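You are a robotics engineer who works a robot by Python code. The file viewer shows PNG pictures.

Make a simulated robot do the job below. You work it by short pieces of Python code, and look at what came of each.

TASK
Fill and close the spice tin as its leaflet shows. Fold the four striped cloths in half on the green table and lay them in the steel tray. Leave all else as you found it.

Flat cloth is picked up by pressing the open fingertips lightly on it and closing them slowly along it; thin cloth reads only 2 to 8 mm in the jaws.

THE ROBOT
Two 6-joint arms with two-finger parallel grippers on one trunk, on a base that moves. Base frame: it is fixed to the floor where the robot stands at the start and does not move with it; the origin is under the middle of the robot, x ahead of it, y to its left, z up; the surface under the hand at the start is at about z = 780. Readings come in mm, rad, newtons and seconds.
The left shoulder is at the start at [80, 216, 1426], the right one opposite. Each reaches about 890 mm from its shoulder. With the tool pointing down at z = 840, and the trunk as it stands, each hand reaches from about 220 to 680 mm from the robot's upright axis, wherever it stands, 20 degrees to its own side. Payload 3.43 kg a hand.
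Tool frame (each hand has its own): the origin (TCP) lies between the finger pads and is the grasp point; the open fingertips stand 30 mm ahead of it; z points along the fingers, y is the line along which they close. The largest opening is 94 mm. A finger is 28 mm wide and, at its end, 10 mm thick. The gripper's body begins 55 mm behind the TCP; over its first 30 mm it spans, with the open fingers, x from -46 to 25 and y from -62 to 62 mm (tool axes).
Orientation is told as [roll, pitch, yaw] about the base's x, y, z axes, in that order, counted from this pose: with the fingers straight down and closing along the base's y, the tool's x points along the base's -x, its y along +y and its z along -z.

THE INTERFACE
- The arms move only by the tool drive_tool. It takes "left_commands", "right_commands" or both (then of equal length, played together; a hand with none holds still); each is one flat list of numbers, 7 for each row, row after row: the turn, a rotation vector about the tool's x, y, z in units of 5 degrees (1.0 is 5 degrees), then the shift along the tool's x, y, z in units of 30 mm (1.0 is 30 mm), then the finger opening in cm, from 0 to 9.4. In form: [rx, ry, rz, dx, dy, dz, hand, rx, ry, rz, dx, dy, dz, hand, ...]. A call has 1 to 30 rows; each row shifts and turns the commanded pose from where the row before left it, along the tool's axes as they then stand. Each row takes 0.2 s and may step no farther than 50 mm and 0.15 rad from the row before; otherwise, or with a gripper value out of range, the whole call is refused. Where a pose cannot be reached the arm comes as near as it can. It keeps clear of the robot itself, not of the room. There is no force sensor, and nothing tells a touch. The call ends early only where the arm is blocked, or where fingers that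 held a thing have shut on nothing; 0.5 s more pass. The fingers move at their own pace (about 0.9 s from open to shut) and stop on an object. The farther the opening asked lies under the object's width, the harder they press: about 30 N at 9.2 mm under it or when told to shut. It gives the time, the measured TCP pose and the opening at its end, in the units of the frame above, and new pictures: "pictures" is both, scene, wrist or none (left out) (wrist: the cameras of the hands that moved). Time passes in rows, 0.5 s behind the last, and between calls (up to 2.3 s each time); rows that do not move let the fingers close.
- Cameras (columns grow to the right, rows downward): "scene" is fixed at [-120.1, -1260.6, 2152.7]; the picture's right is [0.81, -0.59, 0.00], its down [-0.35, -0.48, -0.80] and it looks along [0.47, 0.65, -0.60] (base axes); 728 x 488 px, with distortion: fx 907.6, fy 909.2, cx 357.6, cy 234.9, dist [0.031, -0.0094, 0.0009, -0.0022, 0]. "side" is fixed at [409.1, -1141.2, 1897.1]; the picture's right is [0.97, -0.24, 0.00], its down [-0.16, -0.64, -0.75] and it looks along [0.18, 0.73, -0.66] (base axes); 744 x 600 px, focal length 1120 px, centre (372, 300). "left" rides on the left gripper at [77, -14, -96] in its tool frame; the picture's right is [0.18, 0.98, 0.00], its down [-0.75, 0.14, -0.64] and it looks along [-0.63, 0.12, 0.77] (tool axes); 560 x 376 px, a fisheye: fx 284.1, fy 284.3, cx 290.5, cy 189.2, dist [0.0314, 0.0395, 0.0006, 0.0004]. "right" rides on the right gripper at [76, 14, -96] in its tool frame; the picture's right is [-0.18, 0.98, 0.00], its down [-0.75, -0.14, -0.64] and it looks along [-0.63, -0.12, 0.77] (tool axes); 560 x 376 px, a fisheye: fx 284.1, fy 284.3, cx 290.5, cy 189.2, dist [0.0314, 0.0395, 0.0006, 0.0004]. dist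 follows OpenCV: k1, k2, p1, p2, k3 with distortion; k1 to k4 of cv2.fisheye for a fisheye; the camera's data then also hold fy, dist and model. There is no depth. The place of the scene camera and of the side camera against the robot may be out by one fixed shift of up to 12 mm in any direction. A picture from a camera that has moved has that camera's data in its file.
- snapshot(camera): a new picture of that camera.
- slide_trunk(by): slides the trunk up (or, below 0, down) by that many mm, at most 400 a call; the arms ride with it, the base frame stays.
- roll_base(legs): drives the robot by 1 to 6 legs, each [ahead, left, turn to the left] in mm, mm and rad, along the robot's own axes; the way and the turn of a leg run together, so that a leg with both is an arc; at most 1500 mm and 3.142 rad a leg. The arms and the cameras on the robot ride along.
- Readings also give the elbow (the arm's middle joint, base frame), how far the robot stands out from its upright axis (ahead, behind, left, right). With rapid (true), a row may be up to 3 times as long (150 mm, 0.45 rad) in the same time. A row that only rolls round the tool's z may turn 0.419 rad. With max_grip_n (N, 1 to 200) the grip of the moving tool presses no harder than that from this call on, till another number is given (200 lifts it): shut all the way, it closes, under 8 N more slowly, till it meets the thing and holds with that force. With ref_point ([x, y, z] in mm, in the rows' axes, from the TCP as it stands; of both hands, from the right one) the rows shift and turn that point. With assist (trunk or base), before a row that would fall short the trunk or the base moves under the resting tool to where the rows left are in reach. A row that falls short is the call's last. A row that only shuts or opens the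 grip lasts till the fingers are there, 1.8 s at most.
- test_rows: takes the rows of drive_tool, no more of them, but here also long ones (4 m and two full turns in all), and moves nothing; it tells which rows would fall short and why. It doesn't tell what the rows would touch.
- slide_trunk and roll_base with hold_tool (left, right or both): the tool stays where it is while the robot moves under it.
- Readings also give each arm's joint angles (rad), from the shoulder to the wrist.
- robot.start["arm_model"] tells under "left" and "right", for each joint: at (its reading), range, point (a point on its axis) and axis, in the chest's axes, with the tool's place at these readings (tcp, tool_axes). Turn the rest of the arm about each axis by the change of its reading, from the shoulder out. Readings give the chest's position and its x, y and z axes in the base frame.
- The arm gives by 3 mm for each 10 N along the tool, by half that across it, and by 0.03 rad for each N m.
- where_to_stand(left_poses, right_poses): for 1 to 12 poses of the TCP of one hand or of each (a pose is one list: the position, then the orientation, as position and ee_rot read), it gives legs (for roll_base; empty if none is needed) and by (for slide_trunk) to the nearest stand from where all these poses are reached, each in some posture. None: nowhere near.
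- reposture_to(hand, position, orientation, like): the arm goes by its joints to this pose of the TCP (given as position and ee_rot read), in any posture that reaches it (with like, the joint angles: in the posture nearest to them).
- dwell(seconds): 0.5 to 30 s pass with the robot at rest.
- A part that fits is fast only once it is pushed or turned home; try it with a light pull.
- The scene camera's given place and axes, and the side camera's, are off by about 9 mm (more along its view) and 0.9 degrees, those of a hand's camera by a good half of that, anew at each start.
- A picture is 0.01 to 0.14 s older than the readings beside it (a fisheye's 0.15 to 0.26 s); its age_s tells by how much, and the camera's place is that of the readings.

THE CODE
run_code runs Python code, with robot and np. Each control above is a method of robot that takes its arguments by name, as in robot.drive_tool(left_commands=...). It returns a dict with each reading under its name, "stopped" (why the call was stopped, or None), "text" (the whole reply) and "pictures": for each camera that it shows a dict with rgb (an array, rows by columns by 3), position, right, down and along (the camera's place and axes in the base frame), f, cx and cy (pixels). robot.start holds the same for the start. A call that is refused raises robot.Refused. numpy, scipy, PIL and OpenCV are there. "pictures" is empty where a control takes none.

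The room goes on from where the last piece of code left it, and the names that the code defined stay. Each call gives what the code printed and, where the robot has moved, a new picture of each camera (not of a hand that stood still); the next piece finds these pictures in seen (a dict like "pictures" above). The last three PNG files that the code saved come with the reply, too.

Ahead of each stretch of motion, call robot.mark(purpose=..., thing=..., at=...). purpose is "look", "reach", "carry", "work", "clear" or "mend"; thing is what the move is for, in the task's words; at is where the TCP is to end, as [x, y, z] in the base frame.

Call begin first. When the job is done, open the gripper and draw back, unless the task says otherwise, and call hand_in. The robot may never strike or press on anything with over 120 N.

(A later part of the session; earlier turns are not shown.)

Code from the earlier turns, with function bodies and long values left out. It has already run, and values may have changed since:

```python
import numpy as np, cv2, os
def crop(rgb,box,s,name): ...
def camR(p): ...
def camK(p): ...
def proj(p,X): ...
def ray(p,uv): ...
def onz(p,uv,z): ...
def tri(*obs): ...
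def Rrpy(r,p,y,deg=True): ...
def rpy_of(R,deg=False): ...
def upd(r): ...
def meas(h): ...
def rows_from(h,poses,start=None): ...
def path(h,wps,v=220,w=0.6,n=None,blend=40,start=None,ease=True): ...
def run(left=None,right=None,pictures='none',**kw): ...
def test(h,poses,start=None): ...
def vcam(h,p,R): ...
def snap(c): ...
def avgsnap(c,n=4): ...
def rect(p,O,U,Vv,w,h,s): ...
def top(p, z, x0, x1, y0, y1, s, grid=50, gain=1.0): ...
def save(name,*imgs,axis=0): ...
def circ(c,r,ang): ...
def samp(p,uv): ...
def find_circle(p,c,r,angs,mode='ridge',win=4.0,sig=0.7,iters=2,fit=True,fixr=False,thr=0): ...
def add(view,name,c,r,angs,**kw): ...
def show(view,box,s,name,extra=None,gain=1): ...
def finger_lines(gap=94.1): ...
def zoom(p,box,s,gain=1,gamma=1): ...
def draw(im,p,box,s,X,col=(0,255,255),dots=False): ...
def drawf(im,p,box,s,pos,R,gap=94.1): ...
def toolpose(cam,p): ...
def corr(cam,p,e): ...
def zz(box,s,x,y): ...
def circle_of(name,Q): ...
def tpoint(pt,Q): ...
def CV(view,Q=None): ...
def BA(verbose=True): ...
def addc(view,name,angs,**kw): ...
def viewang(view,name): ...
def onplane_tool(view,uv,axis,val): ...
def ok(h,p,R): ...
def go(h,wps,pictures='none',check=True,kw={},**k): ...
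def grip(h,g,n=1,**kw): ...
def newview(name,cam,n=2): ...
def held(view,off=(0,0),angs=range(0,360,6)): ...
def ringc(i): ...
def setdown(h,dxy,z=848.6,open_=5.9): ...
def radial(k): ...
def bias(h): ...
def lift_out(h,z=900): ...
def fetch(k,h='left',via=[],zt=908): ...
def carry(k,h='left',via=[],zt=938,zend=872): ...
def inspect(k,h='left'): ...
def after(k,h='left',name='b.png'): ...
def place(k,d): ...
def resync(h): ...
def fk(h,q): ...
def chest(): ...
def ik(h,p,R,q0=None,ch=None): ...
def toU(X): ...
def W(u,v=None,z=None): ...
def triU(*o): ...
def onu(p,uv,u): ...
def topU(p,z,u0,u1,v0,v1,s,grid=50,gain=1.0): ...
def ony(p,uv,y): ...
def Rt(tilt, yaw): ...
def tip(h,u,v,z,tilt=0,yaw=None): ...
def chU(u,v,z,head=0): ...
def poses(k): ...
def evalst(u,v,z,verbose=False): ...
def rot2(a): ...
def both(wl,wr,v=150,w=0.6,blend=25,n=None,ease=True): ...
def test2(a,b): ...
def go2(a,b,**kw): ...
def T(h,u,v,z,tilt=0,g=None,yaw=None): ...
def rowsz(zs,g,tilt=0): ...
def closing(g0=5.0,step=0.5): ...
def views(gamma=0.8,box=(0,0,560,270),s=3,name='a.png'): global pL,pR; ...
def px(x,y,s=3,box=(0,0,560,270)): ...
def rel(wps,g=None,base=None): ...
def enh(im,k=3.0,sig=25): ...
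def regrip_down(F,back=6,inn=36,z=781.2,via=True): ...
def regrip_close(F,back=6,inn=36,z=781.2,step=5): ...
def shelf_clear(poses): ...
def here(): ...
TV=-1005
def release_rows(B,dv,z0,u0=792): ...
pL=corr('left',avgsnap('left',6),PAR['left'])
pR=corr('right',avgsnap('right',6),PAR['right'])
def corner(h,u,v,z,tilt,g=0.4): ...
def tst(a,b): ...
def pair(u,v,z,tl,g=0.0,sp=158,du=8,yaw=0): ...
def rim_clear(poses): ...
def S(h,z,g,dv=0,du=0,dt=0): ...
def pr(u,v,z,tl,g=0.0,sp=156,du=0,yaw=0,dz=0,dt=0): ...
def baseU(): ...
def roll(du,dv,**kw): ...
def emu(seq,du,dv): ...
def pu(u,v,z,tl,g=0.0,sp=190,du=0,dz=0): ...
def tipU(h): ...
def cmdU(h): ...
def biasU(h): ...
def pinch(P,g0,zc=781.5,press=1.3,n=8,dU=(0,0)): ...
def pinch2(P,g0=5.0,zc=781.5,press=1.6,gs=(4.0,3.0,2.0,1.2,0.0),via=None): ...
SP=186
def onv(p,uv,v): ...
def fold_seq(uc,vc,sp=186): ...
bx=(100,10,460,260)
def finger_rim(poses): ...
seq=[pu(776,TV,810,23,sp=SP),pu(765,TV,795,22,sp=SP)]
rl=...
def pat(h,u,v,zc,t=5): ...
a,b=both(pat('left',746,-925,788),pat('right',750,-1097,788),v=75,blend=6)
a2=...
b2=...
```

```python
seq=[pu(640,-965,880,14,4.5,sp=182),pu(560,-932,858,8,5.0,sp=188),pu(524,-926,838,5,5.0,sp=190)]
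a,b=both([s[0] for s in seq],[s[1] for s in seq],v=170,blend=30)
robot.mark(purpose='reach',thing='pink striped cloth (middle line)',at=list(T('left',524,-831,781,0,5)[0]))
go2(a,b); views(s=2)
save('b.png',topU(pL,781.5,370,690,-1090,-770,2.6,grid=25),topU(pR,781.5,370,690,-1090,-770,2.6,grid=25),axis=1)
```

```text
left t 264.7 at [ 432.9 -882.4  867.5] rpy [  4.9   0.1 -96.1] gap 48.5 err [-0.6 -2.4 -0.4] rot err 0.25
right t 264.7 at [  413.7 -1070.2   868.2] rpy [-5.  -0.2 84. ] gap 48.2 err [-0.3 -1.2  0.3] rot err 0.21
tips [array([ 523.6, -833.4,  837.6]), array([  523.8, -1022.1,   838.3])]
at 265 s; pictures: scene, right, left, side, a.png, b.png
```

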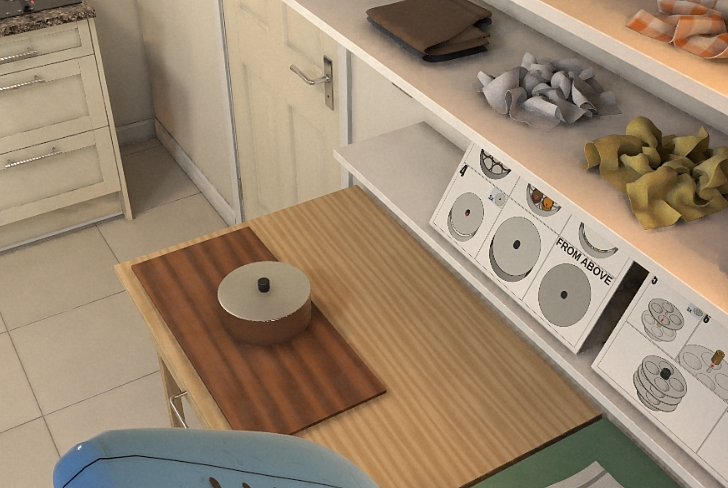

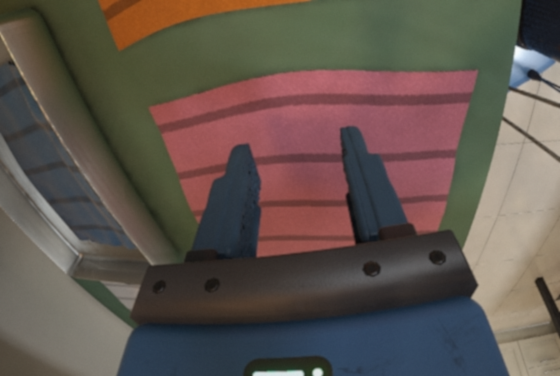

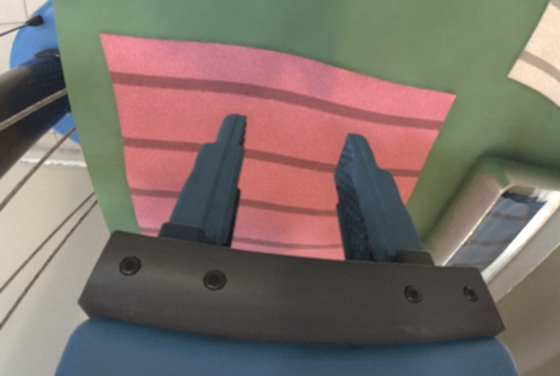

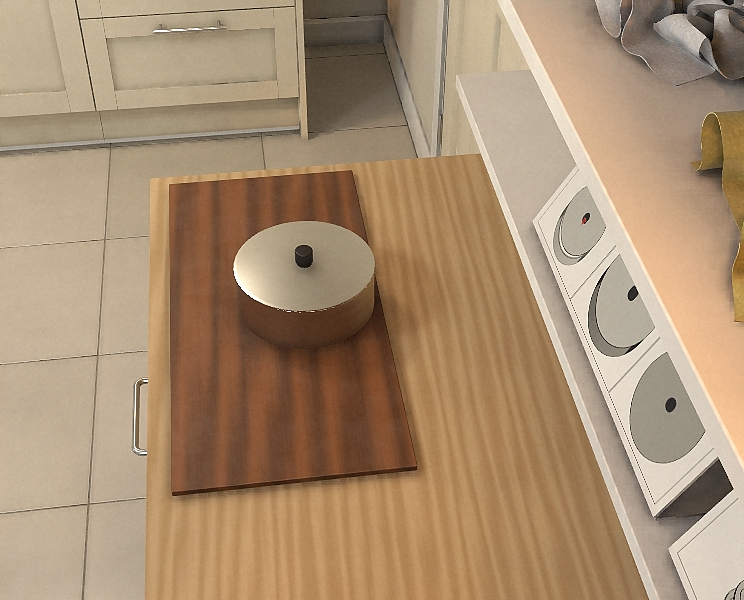

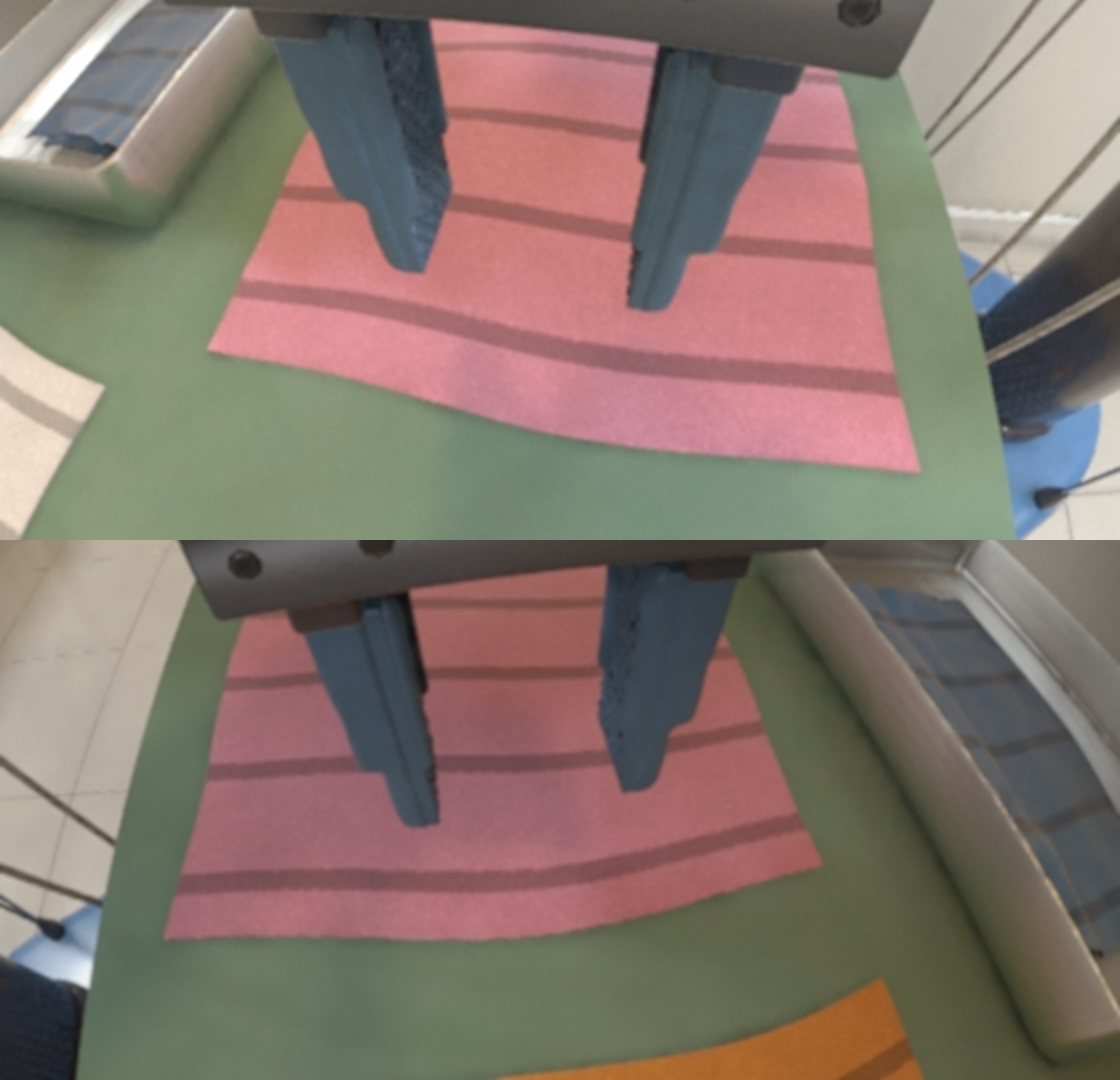

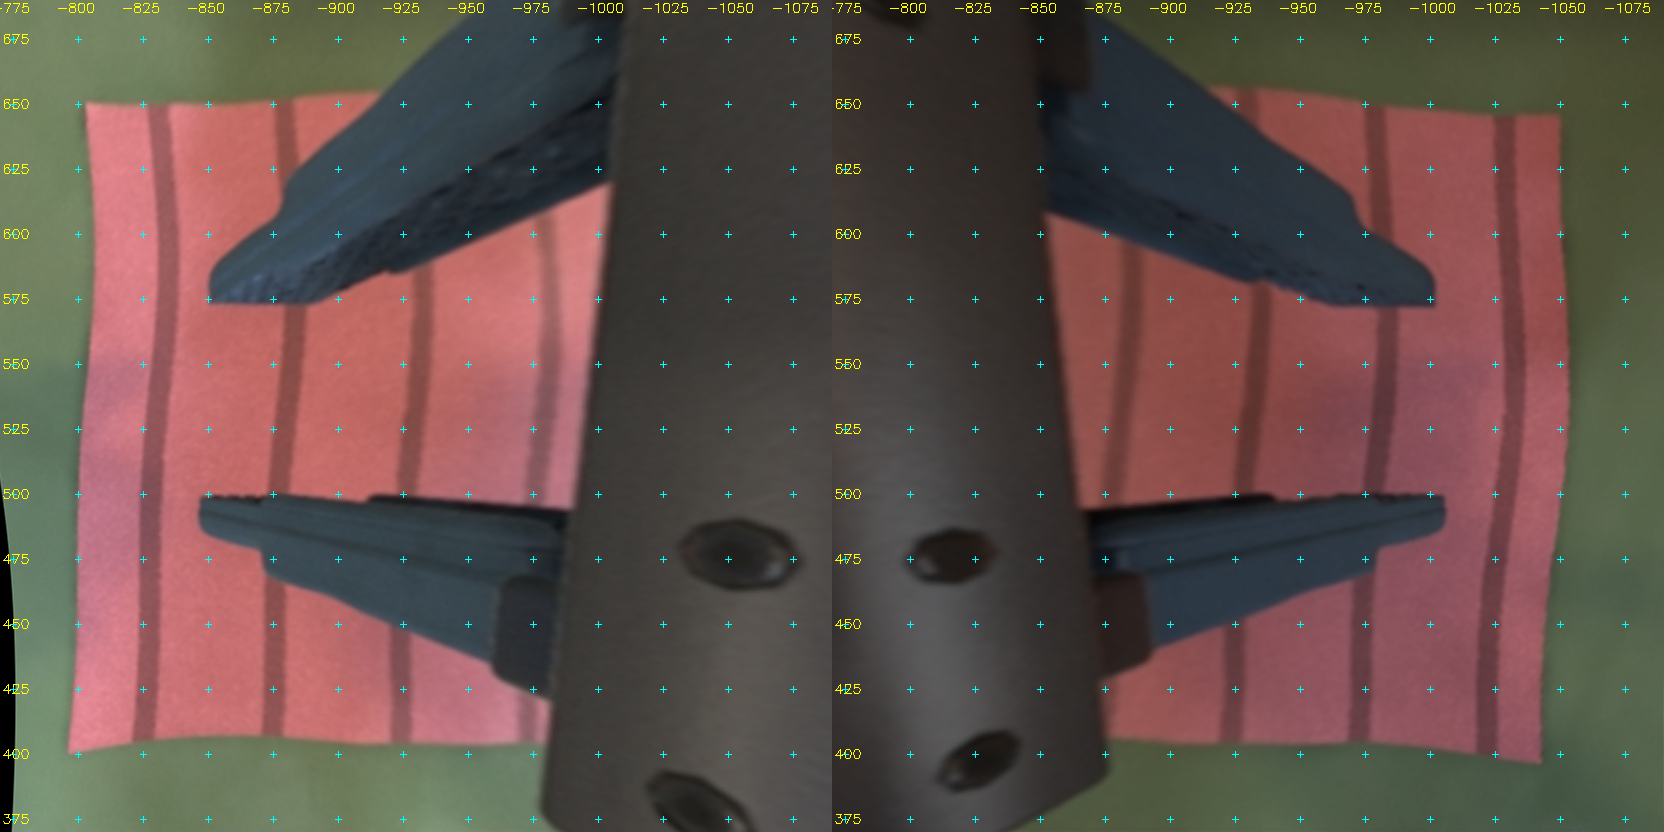

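```python
P=dict(left=(526,-829),right=(521.5,-1022))
pinch2(P); views(s=2)
save('b.png',topU(pL,781.5,390,670,-930,-770,4,grid=25),topU(pR,781.5,390,670,-1090,-930,4,grid=25),axis=1)
```

```text
left t 273.6 at [ 437.4 -880.9  811.6] rpy [  0.3   0.3 -96.1] gap 2.3 err [-0.9 -2.4  1.3] rot err 0.45
right t 273.6 at [  413.7 -1071.4   811.6] rpy [-0.2 -0.2 84. ] gap 3.0 err [-0.4 -1.4  2. ] rot err 0.27
tips [array([ 525.5, -831.3,  781.6]), array([  521.4, -1023.3,   781.6])]
at 274 s; pictures: scene, right, left, side, a.png, b.png
```

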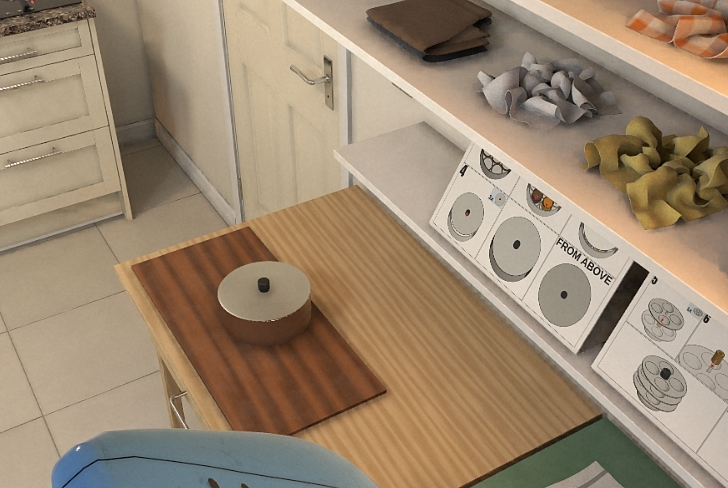

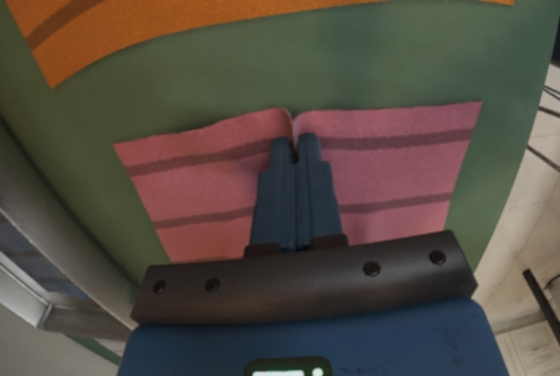

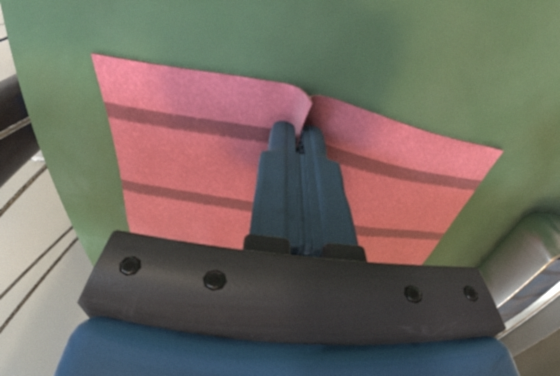

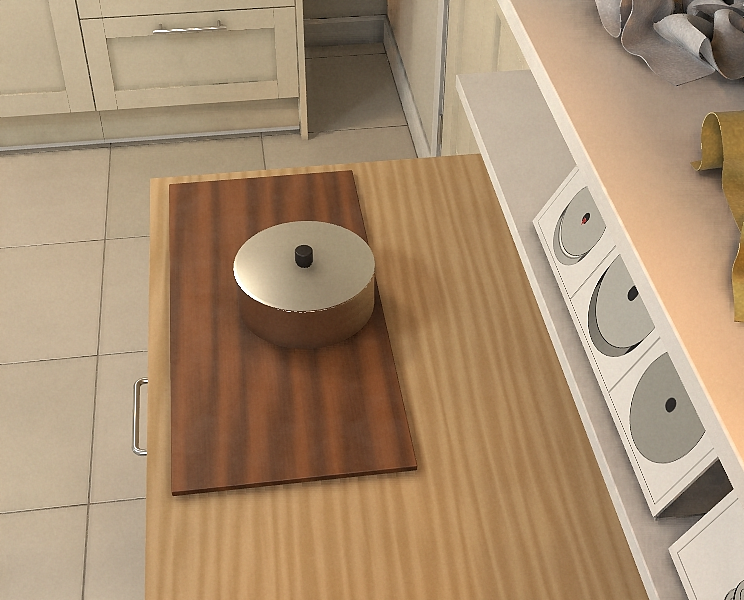

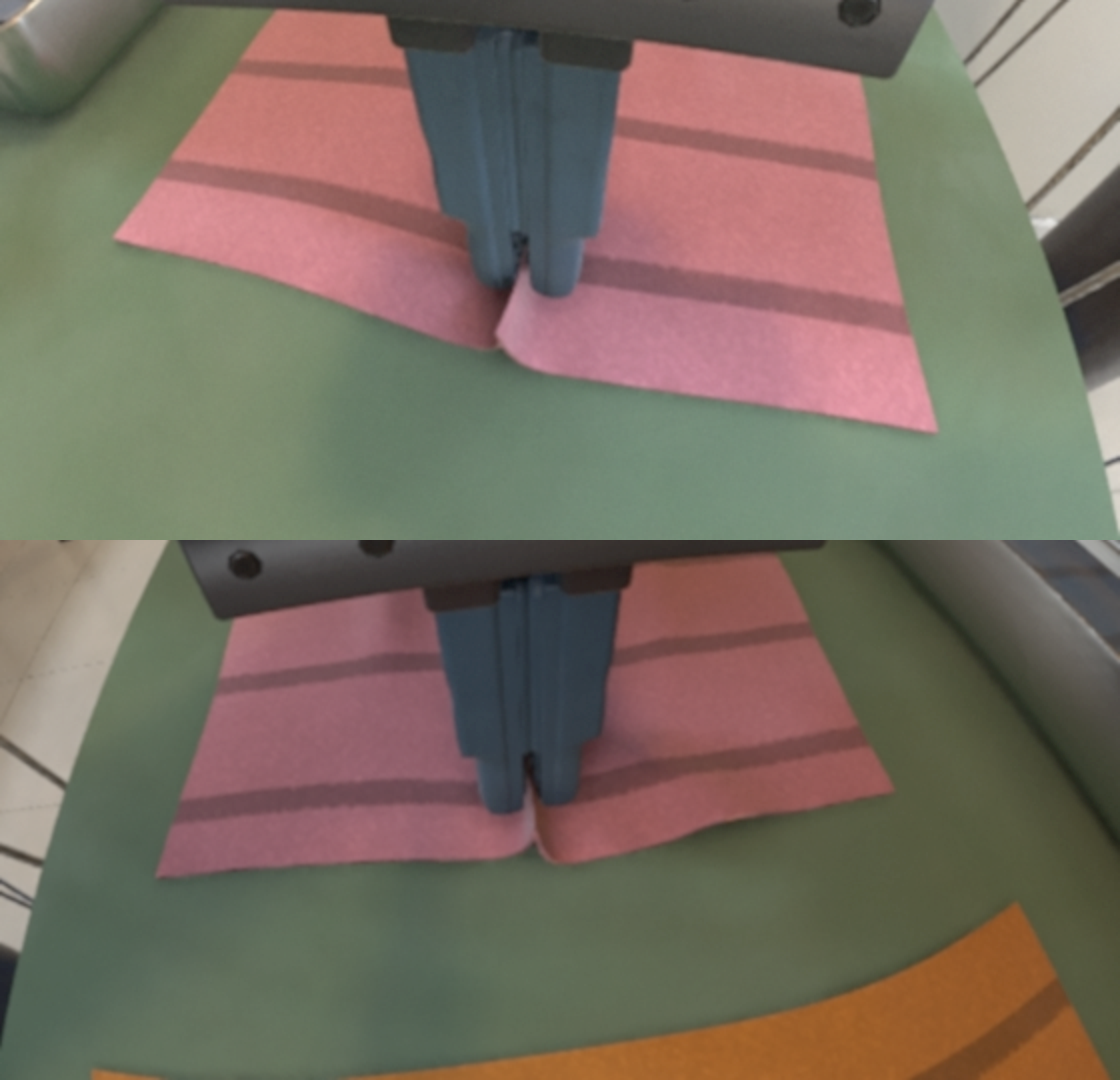

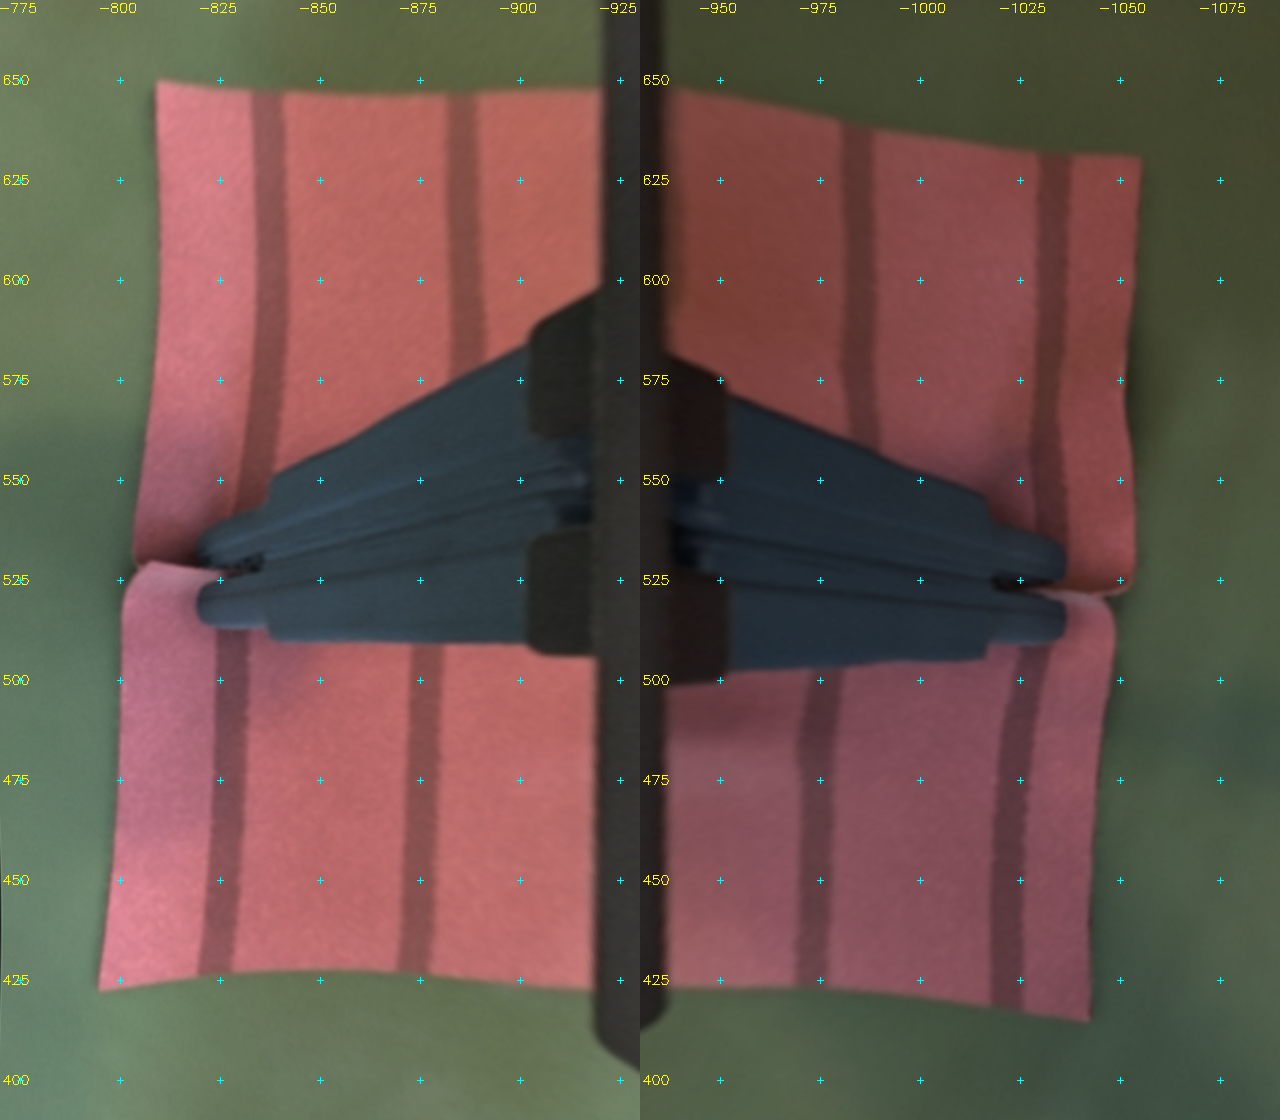

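```python
V0=-925.5; SP=193
seq=[pu(527,V0,815,3,sp=SP,du=-4),pu(556,V0,875,14,sp=SP,du=-3),pu(625,V0,922,21,sp=SP,du=-1),pu(664,V0,918,22,sp=SP),pu(652,V0,897,21,sp=SP),pu(595,V0,842,18,sp=SP),pu(540,V0,790,14,sp=SP)]
a,b=both([s[0] for s in seq],[s[1] for s in seq],v=130,blend=22); print(len(a))
robot.mark(purpose='work',thing='pink striped cloth (fold in half on the green table)',at=list(seq[-1][0][0]))
go2(a,b); views(s=2)
save('b.png',topU(pL,782.5,490,690,-930,-770,4,grid=25),topU(pR,782.5,490,690,-1090,-930,4,grid=25),axis=1)
```

```text
17
left t 277.4 at [ 444.  -881.5  820.4] rpy [ 14.3   0.2 -95.9] gap 2.3 err [-1.  -2.3  1.3] rot err 0.37
right t 277.4 at [  425.  -1072.5   820.2] rpy [-14.1   0.1  84.1] gap 2.6 err [-0.2 -1.3  1.1] rot err 0.15
tips [array([ 539.4, -831.3,  791.3]), array([  539.9, -1023.4,   791.1])]
at 277 s; pictures: scene, right, left, side, a.png, b.png
```

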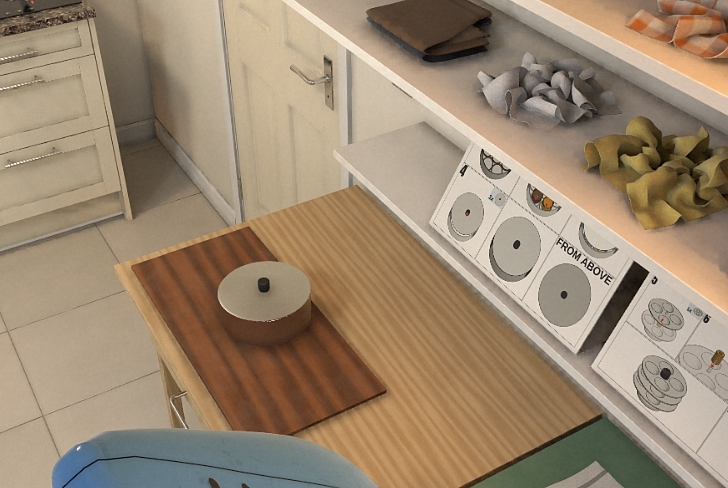

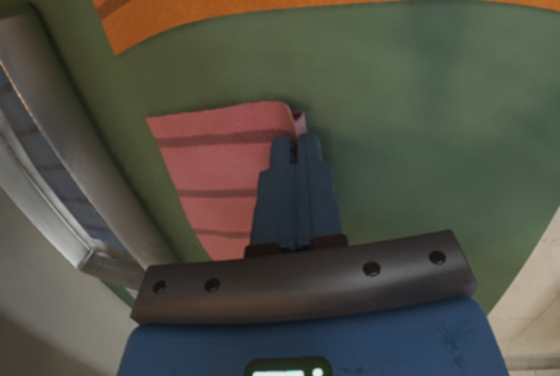

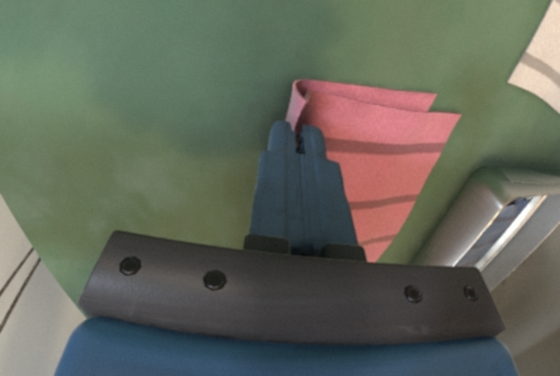

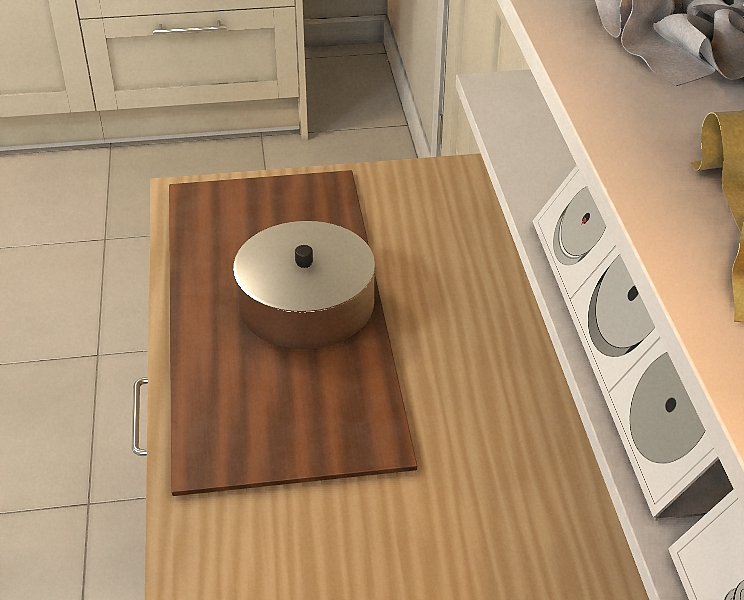

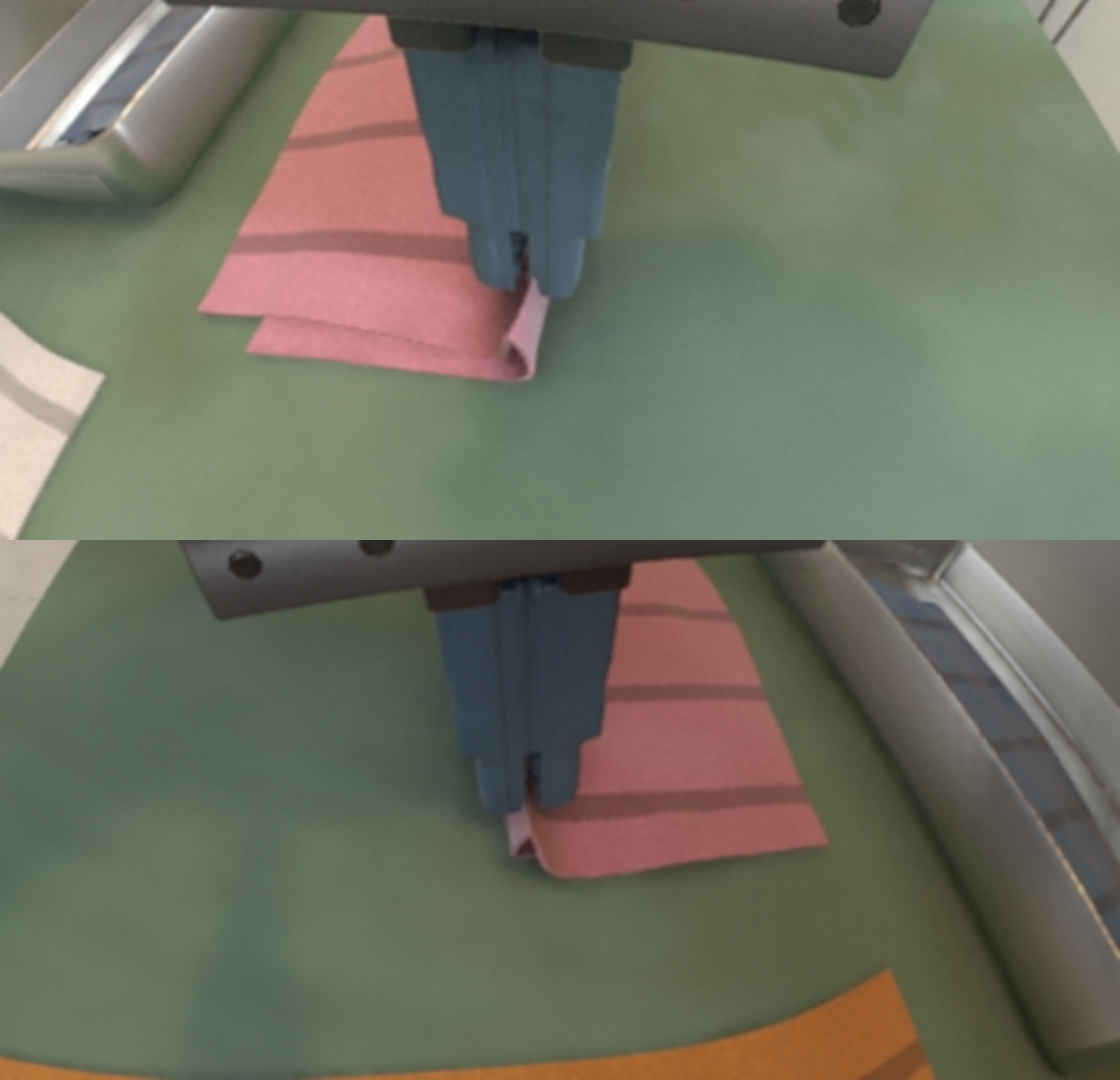

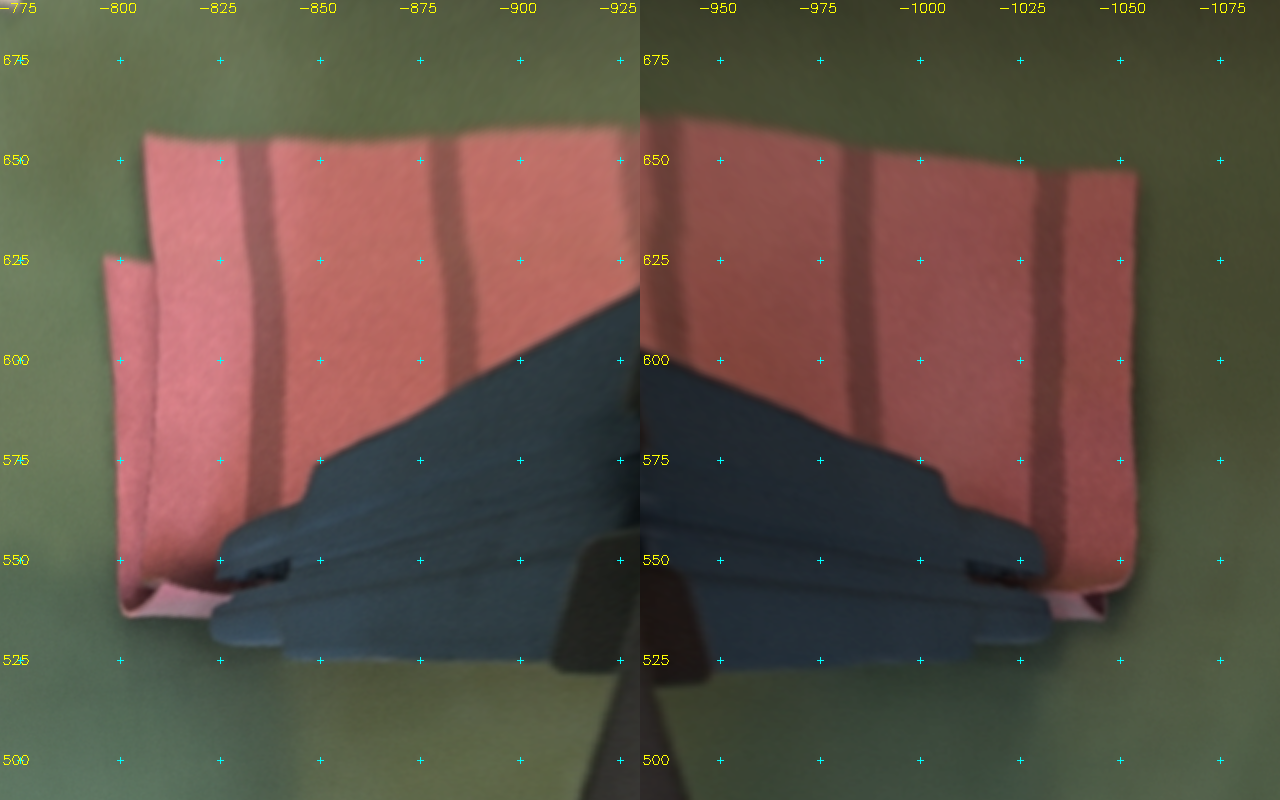

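```python
for u,z,tl in ((860,801,18),(860,801,21),(860,801,24),(880,799,26),(890,797,29),(890,797,32)):
    s=[pu(700,TV,950,28,sp=SP),pu(u,TV,z,tl,sp=SP)]
    print(u,tl,shelf_clear(s[1]),tst([x[0] for x in s],[x[1] for x in s])[:150])
for u,z,tl in ((742,955,26),(742,915,22),(742,915,16),(800,855,20),(800,855,24),(830,830,22)):
    s=[pu(700,TV,950,28,sp=SP),pu(u,TV,z,tl,sp=SP)]
    print(u,z,tl,shelf_clear(s[1]),tst([x[0] for x in s],[x[1] for x in s])[:150])
```

```text
860 18 (9, 200) right hand would fall short: row 2 (row 2: the arm is stretched; short by 6.0 mm and 0.0 rad; the last pose is in reach with the trunk moved by -50.0 
860 21 (19, 201) every row is in reach
860 24 (29, 200) every row is in reach
880 26 (27, 200) right hand would fall short: row 2 (row 2: the arm is stretched; short by 3.0 mm and 0.0 rad; the last pose is in reach with the trunk moved by -150.0
890 29 (34, 200) right hand would fall short: row 2 (row 2: the arm is stretched; short by 6.0 mm and 0.0 rad; the last pose is in reach with the trunk moved by -150.0
890 32 (45, 200) every row is in reach
742 955 26 (63, 200) every row is in reach
742 915 22 (74, 201) every row is in reach
742 915 16 (65, 201) every row is in reach
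800 855 20 (37, 200) every row is in reach
800 855 24 (53, 200) every row is in reach
830 830 22 (24, 200) every row is in reach
at 277 s; pictures: scene, side
```

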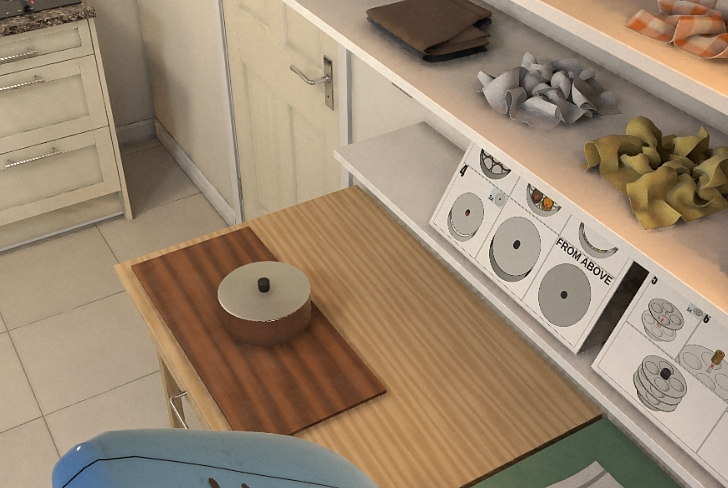

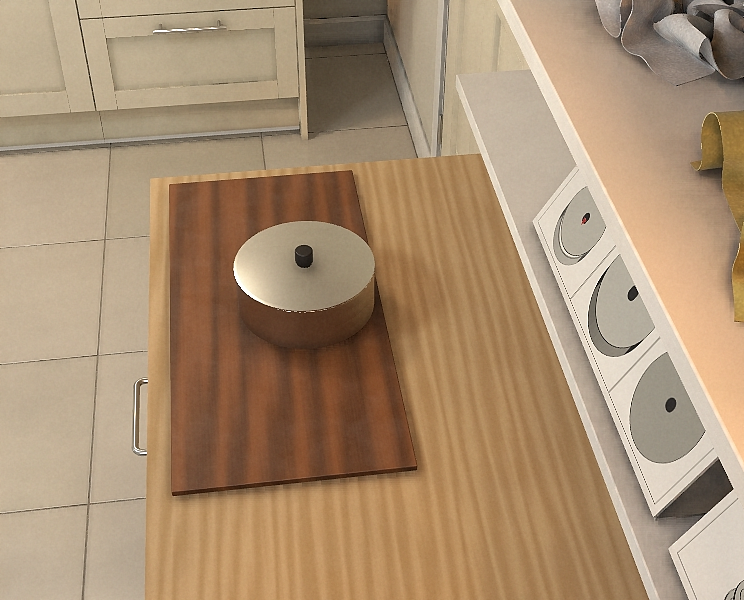

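```python
seq=[pu(548,V0,850,15,sp=SP),pu(592,V0-15,925,23,sp=SP),pu(680,TV+12,962,28,sp=SP),pu(738,TV,958,26,sp=SP),pu(743,TV,920,22,sp=SP),pu(758,TV,901,21,sp=SP),pu(812,TV,849,22,sp=SP),pu(850,TV,811,23,sp=SP),pu(858,TV,802,23,sp=SP)]
a,b=both([s[0] for s in seq],[s[1] for s in seq],v=115,blend=22); print(len(a),shelf_clear(a+b),rim_clear(a+b))
robot.mark(purpose='carry',thing='pink striped cloth (folded) to the steel tray',at=list(seq[-1][0][0]))
go2(a,b); views(box=(100,10,460,260),s=3)
save('b.png',topU(pL,791,690,950,-1010,-830,4,grid=25),topU(pR,791,690,950,-1180,-1000,4,grid=25,gain=1.3),axis=1)
```

```text
24 (24, 200) 43
left t 282.7 at [ 748.3 -992.8  829.2] rpy [ 22.9   0.  -95.8] gap 2.3 err [-0.5 -2.4 -0.4] rot err 0.12
right t 282.7 at [  729.2 -1184.1   829.6] rpy [-22.8  -0.1  84.3] gap 2.6 err [ 0.2 -1.7 -0. ] rot err 0.28
tips [array([ 857.8, -910.9,  801.6]), array([  858.3, -1103.1,   801.9])]
at 283 s; pictures: scene, right, left, side, a.png, b.png
```

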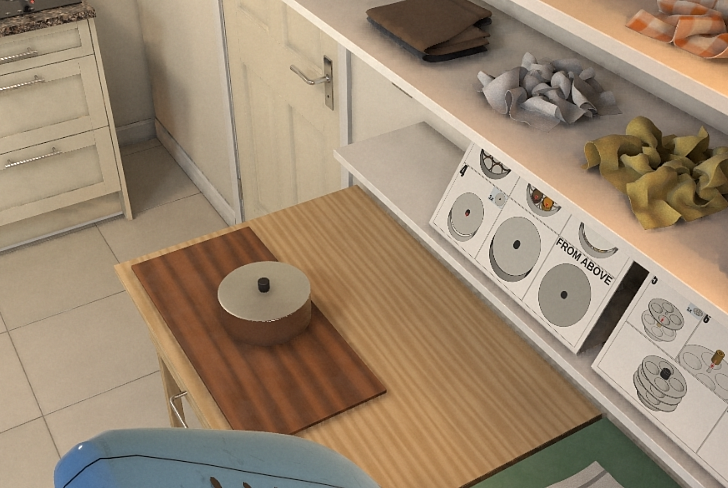

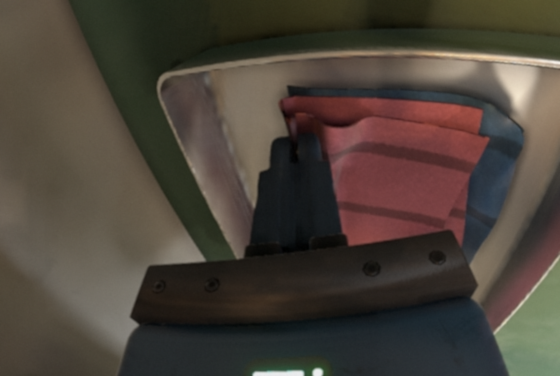

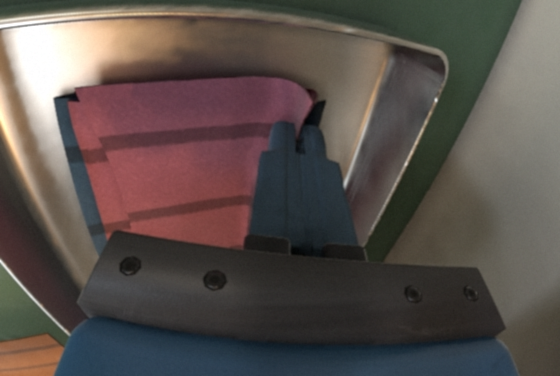

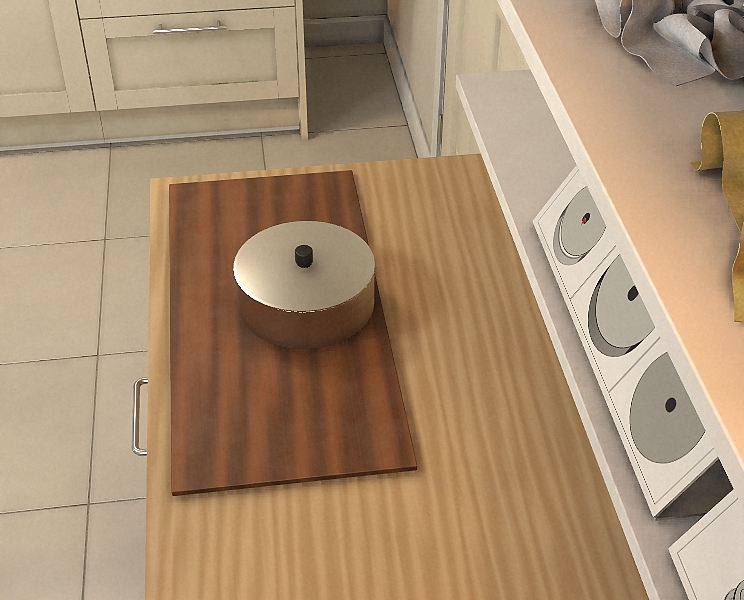

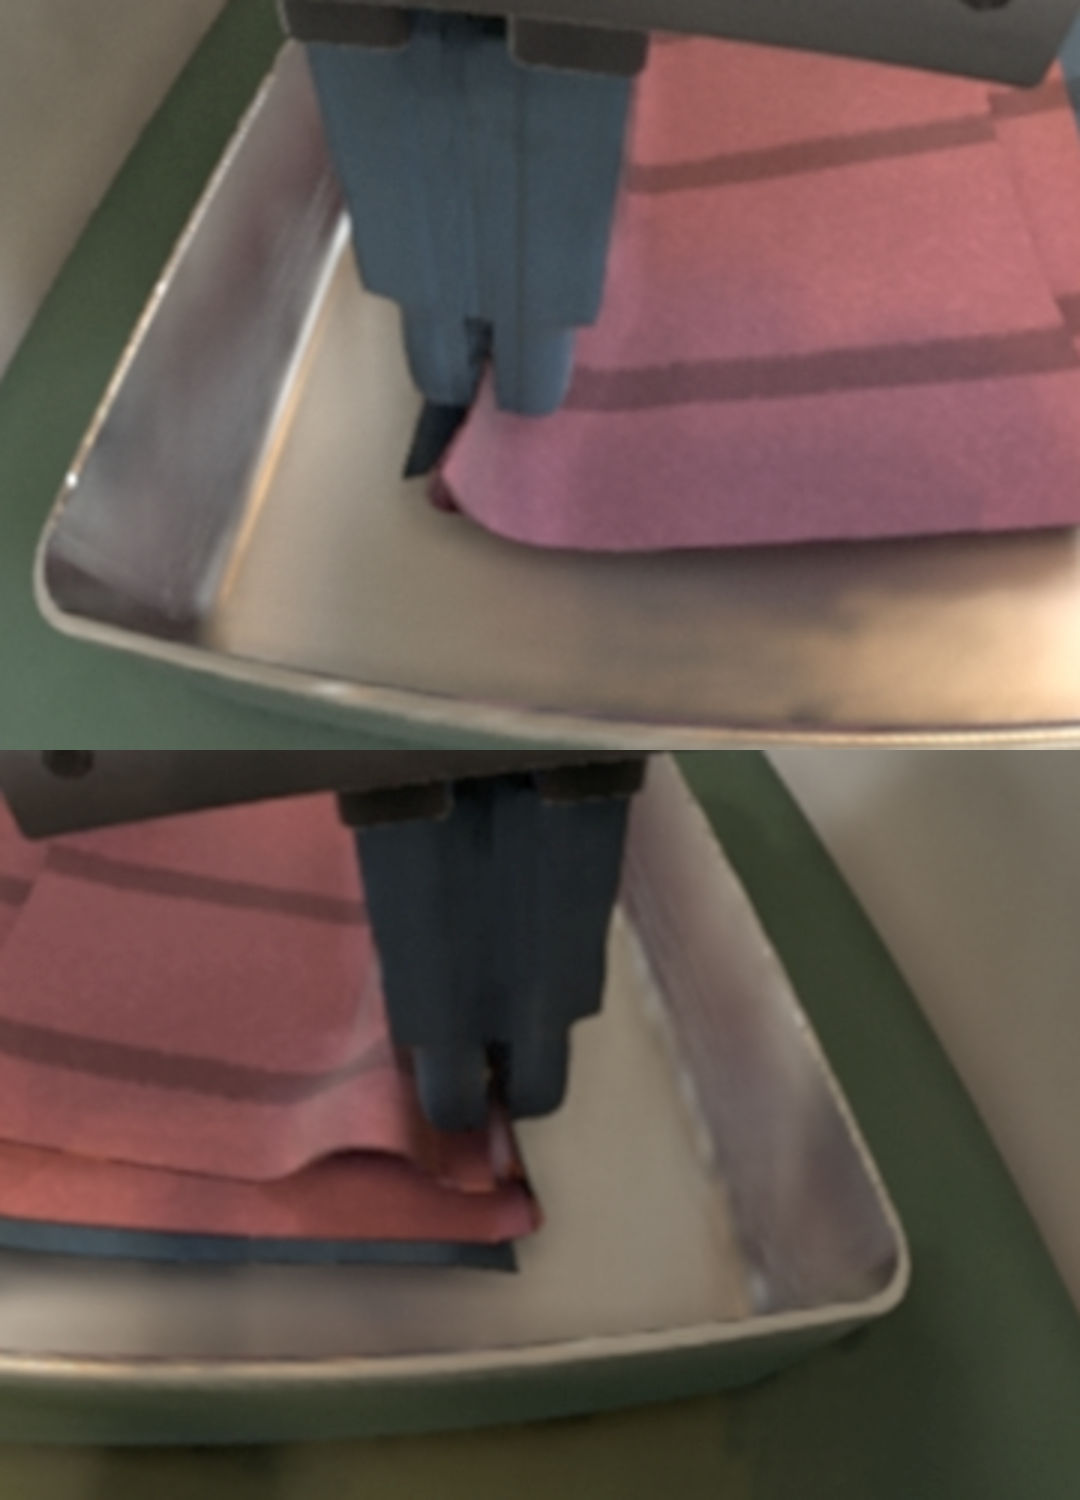

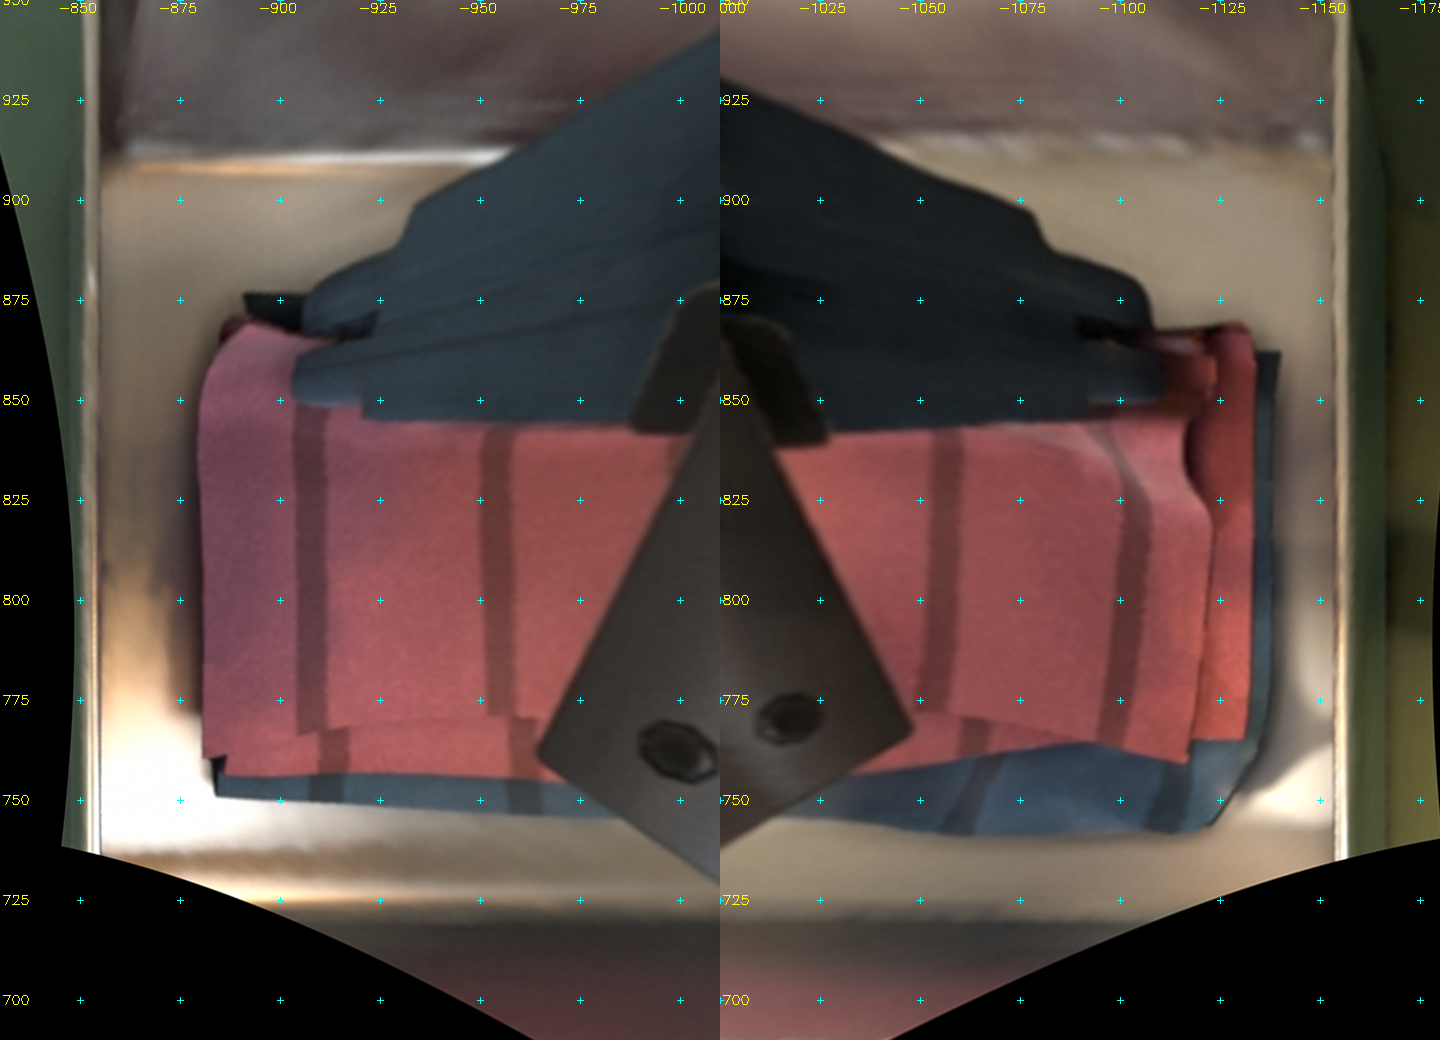

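```python
def rel_far(u,z,sp,v=TV):
    return [pu(u+1.5,v,z+1,23.5,1.5,sp=sp),pu(u+4,v,z+2.5,24,1.5,sp=sp),pu(u+9,v,z+3.5,25,1.5,sp=sp),pu(u+15,v,z+3.5,26.5,1.5,sp=sp),pu(u+21,v,z+2,28,1.5,sp=sp),pu(u+24,v,z+0.5,29,1.5,sp=sp),
            pu(u+23,v,z+6,29,1.5,sp=sp),pu(u+17,v,z+22,29,1.5,sp=sp),pu(u+2,v,z+44,28,1.9,sp=sp),pu(u-22,v,z+64,27,2.4,sp=sp),pu(u-50,v,z+78,25,2.9,sp=sp),pu(u-72,v,z+84,23,3.3,sp=sp),pu(u-82,v,z+85,22,3.6,sp=sp)]
rl=rel_far(858,802,SP)
a=[s[0] for s in rl]; b=[s[1] for s in rl]; print(shelf_clear(a+b))
robot.mark(purpose='clear',thing='pink striped cloth',at=list(a[-1][0]))
go2(a,b); views()
save('b.png',topU(pL,791,690,950,-1180,-830,2.6,grid=25),topU(pR,791,690,950,-1180,-830,2.6,grid=25,gain=1.3))
```

```text
(15, 200)
left t 285.9 at [ 666.5 -984.   914.9] rpy [ 22.2   0.2 -95.9] gap 36.3 err [-1.2 -1.9  0.1] rot err 0.29
right t 285.9 at [  647.7 -1175.5   915.1] rpy [-21.9   0.1  84.4] gap 36.3 err [-0.2 -1.4  0.3] rot err 0.32
tips [array([ 775.1, -910.5,  887.1]), array([  775.9, -1103. ,   887.3])]
at 286 s; pictures: scene, right, left, side, a.png, b.png
```

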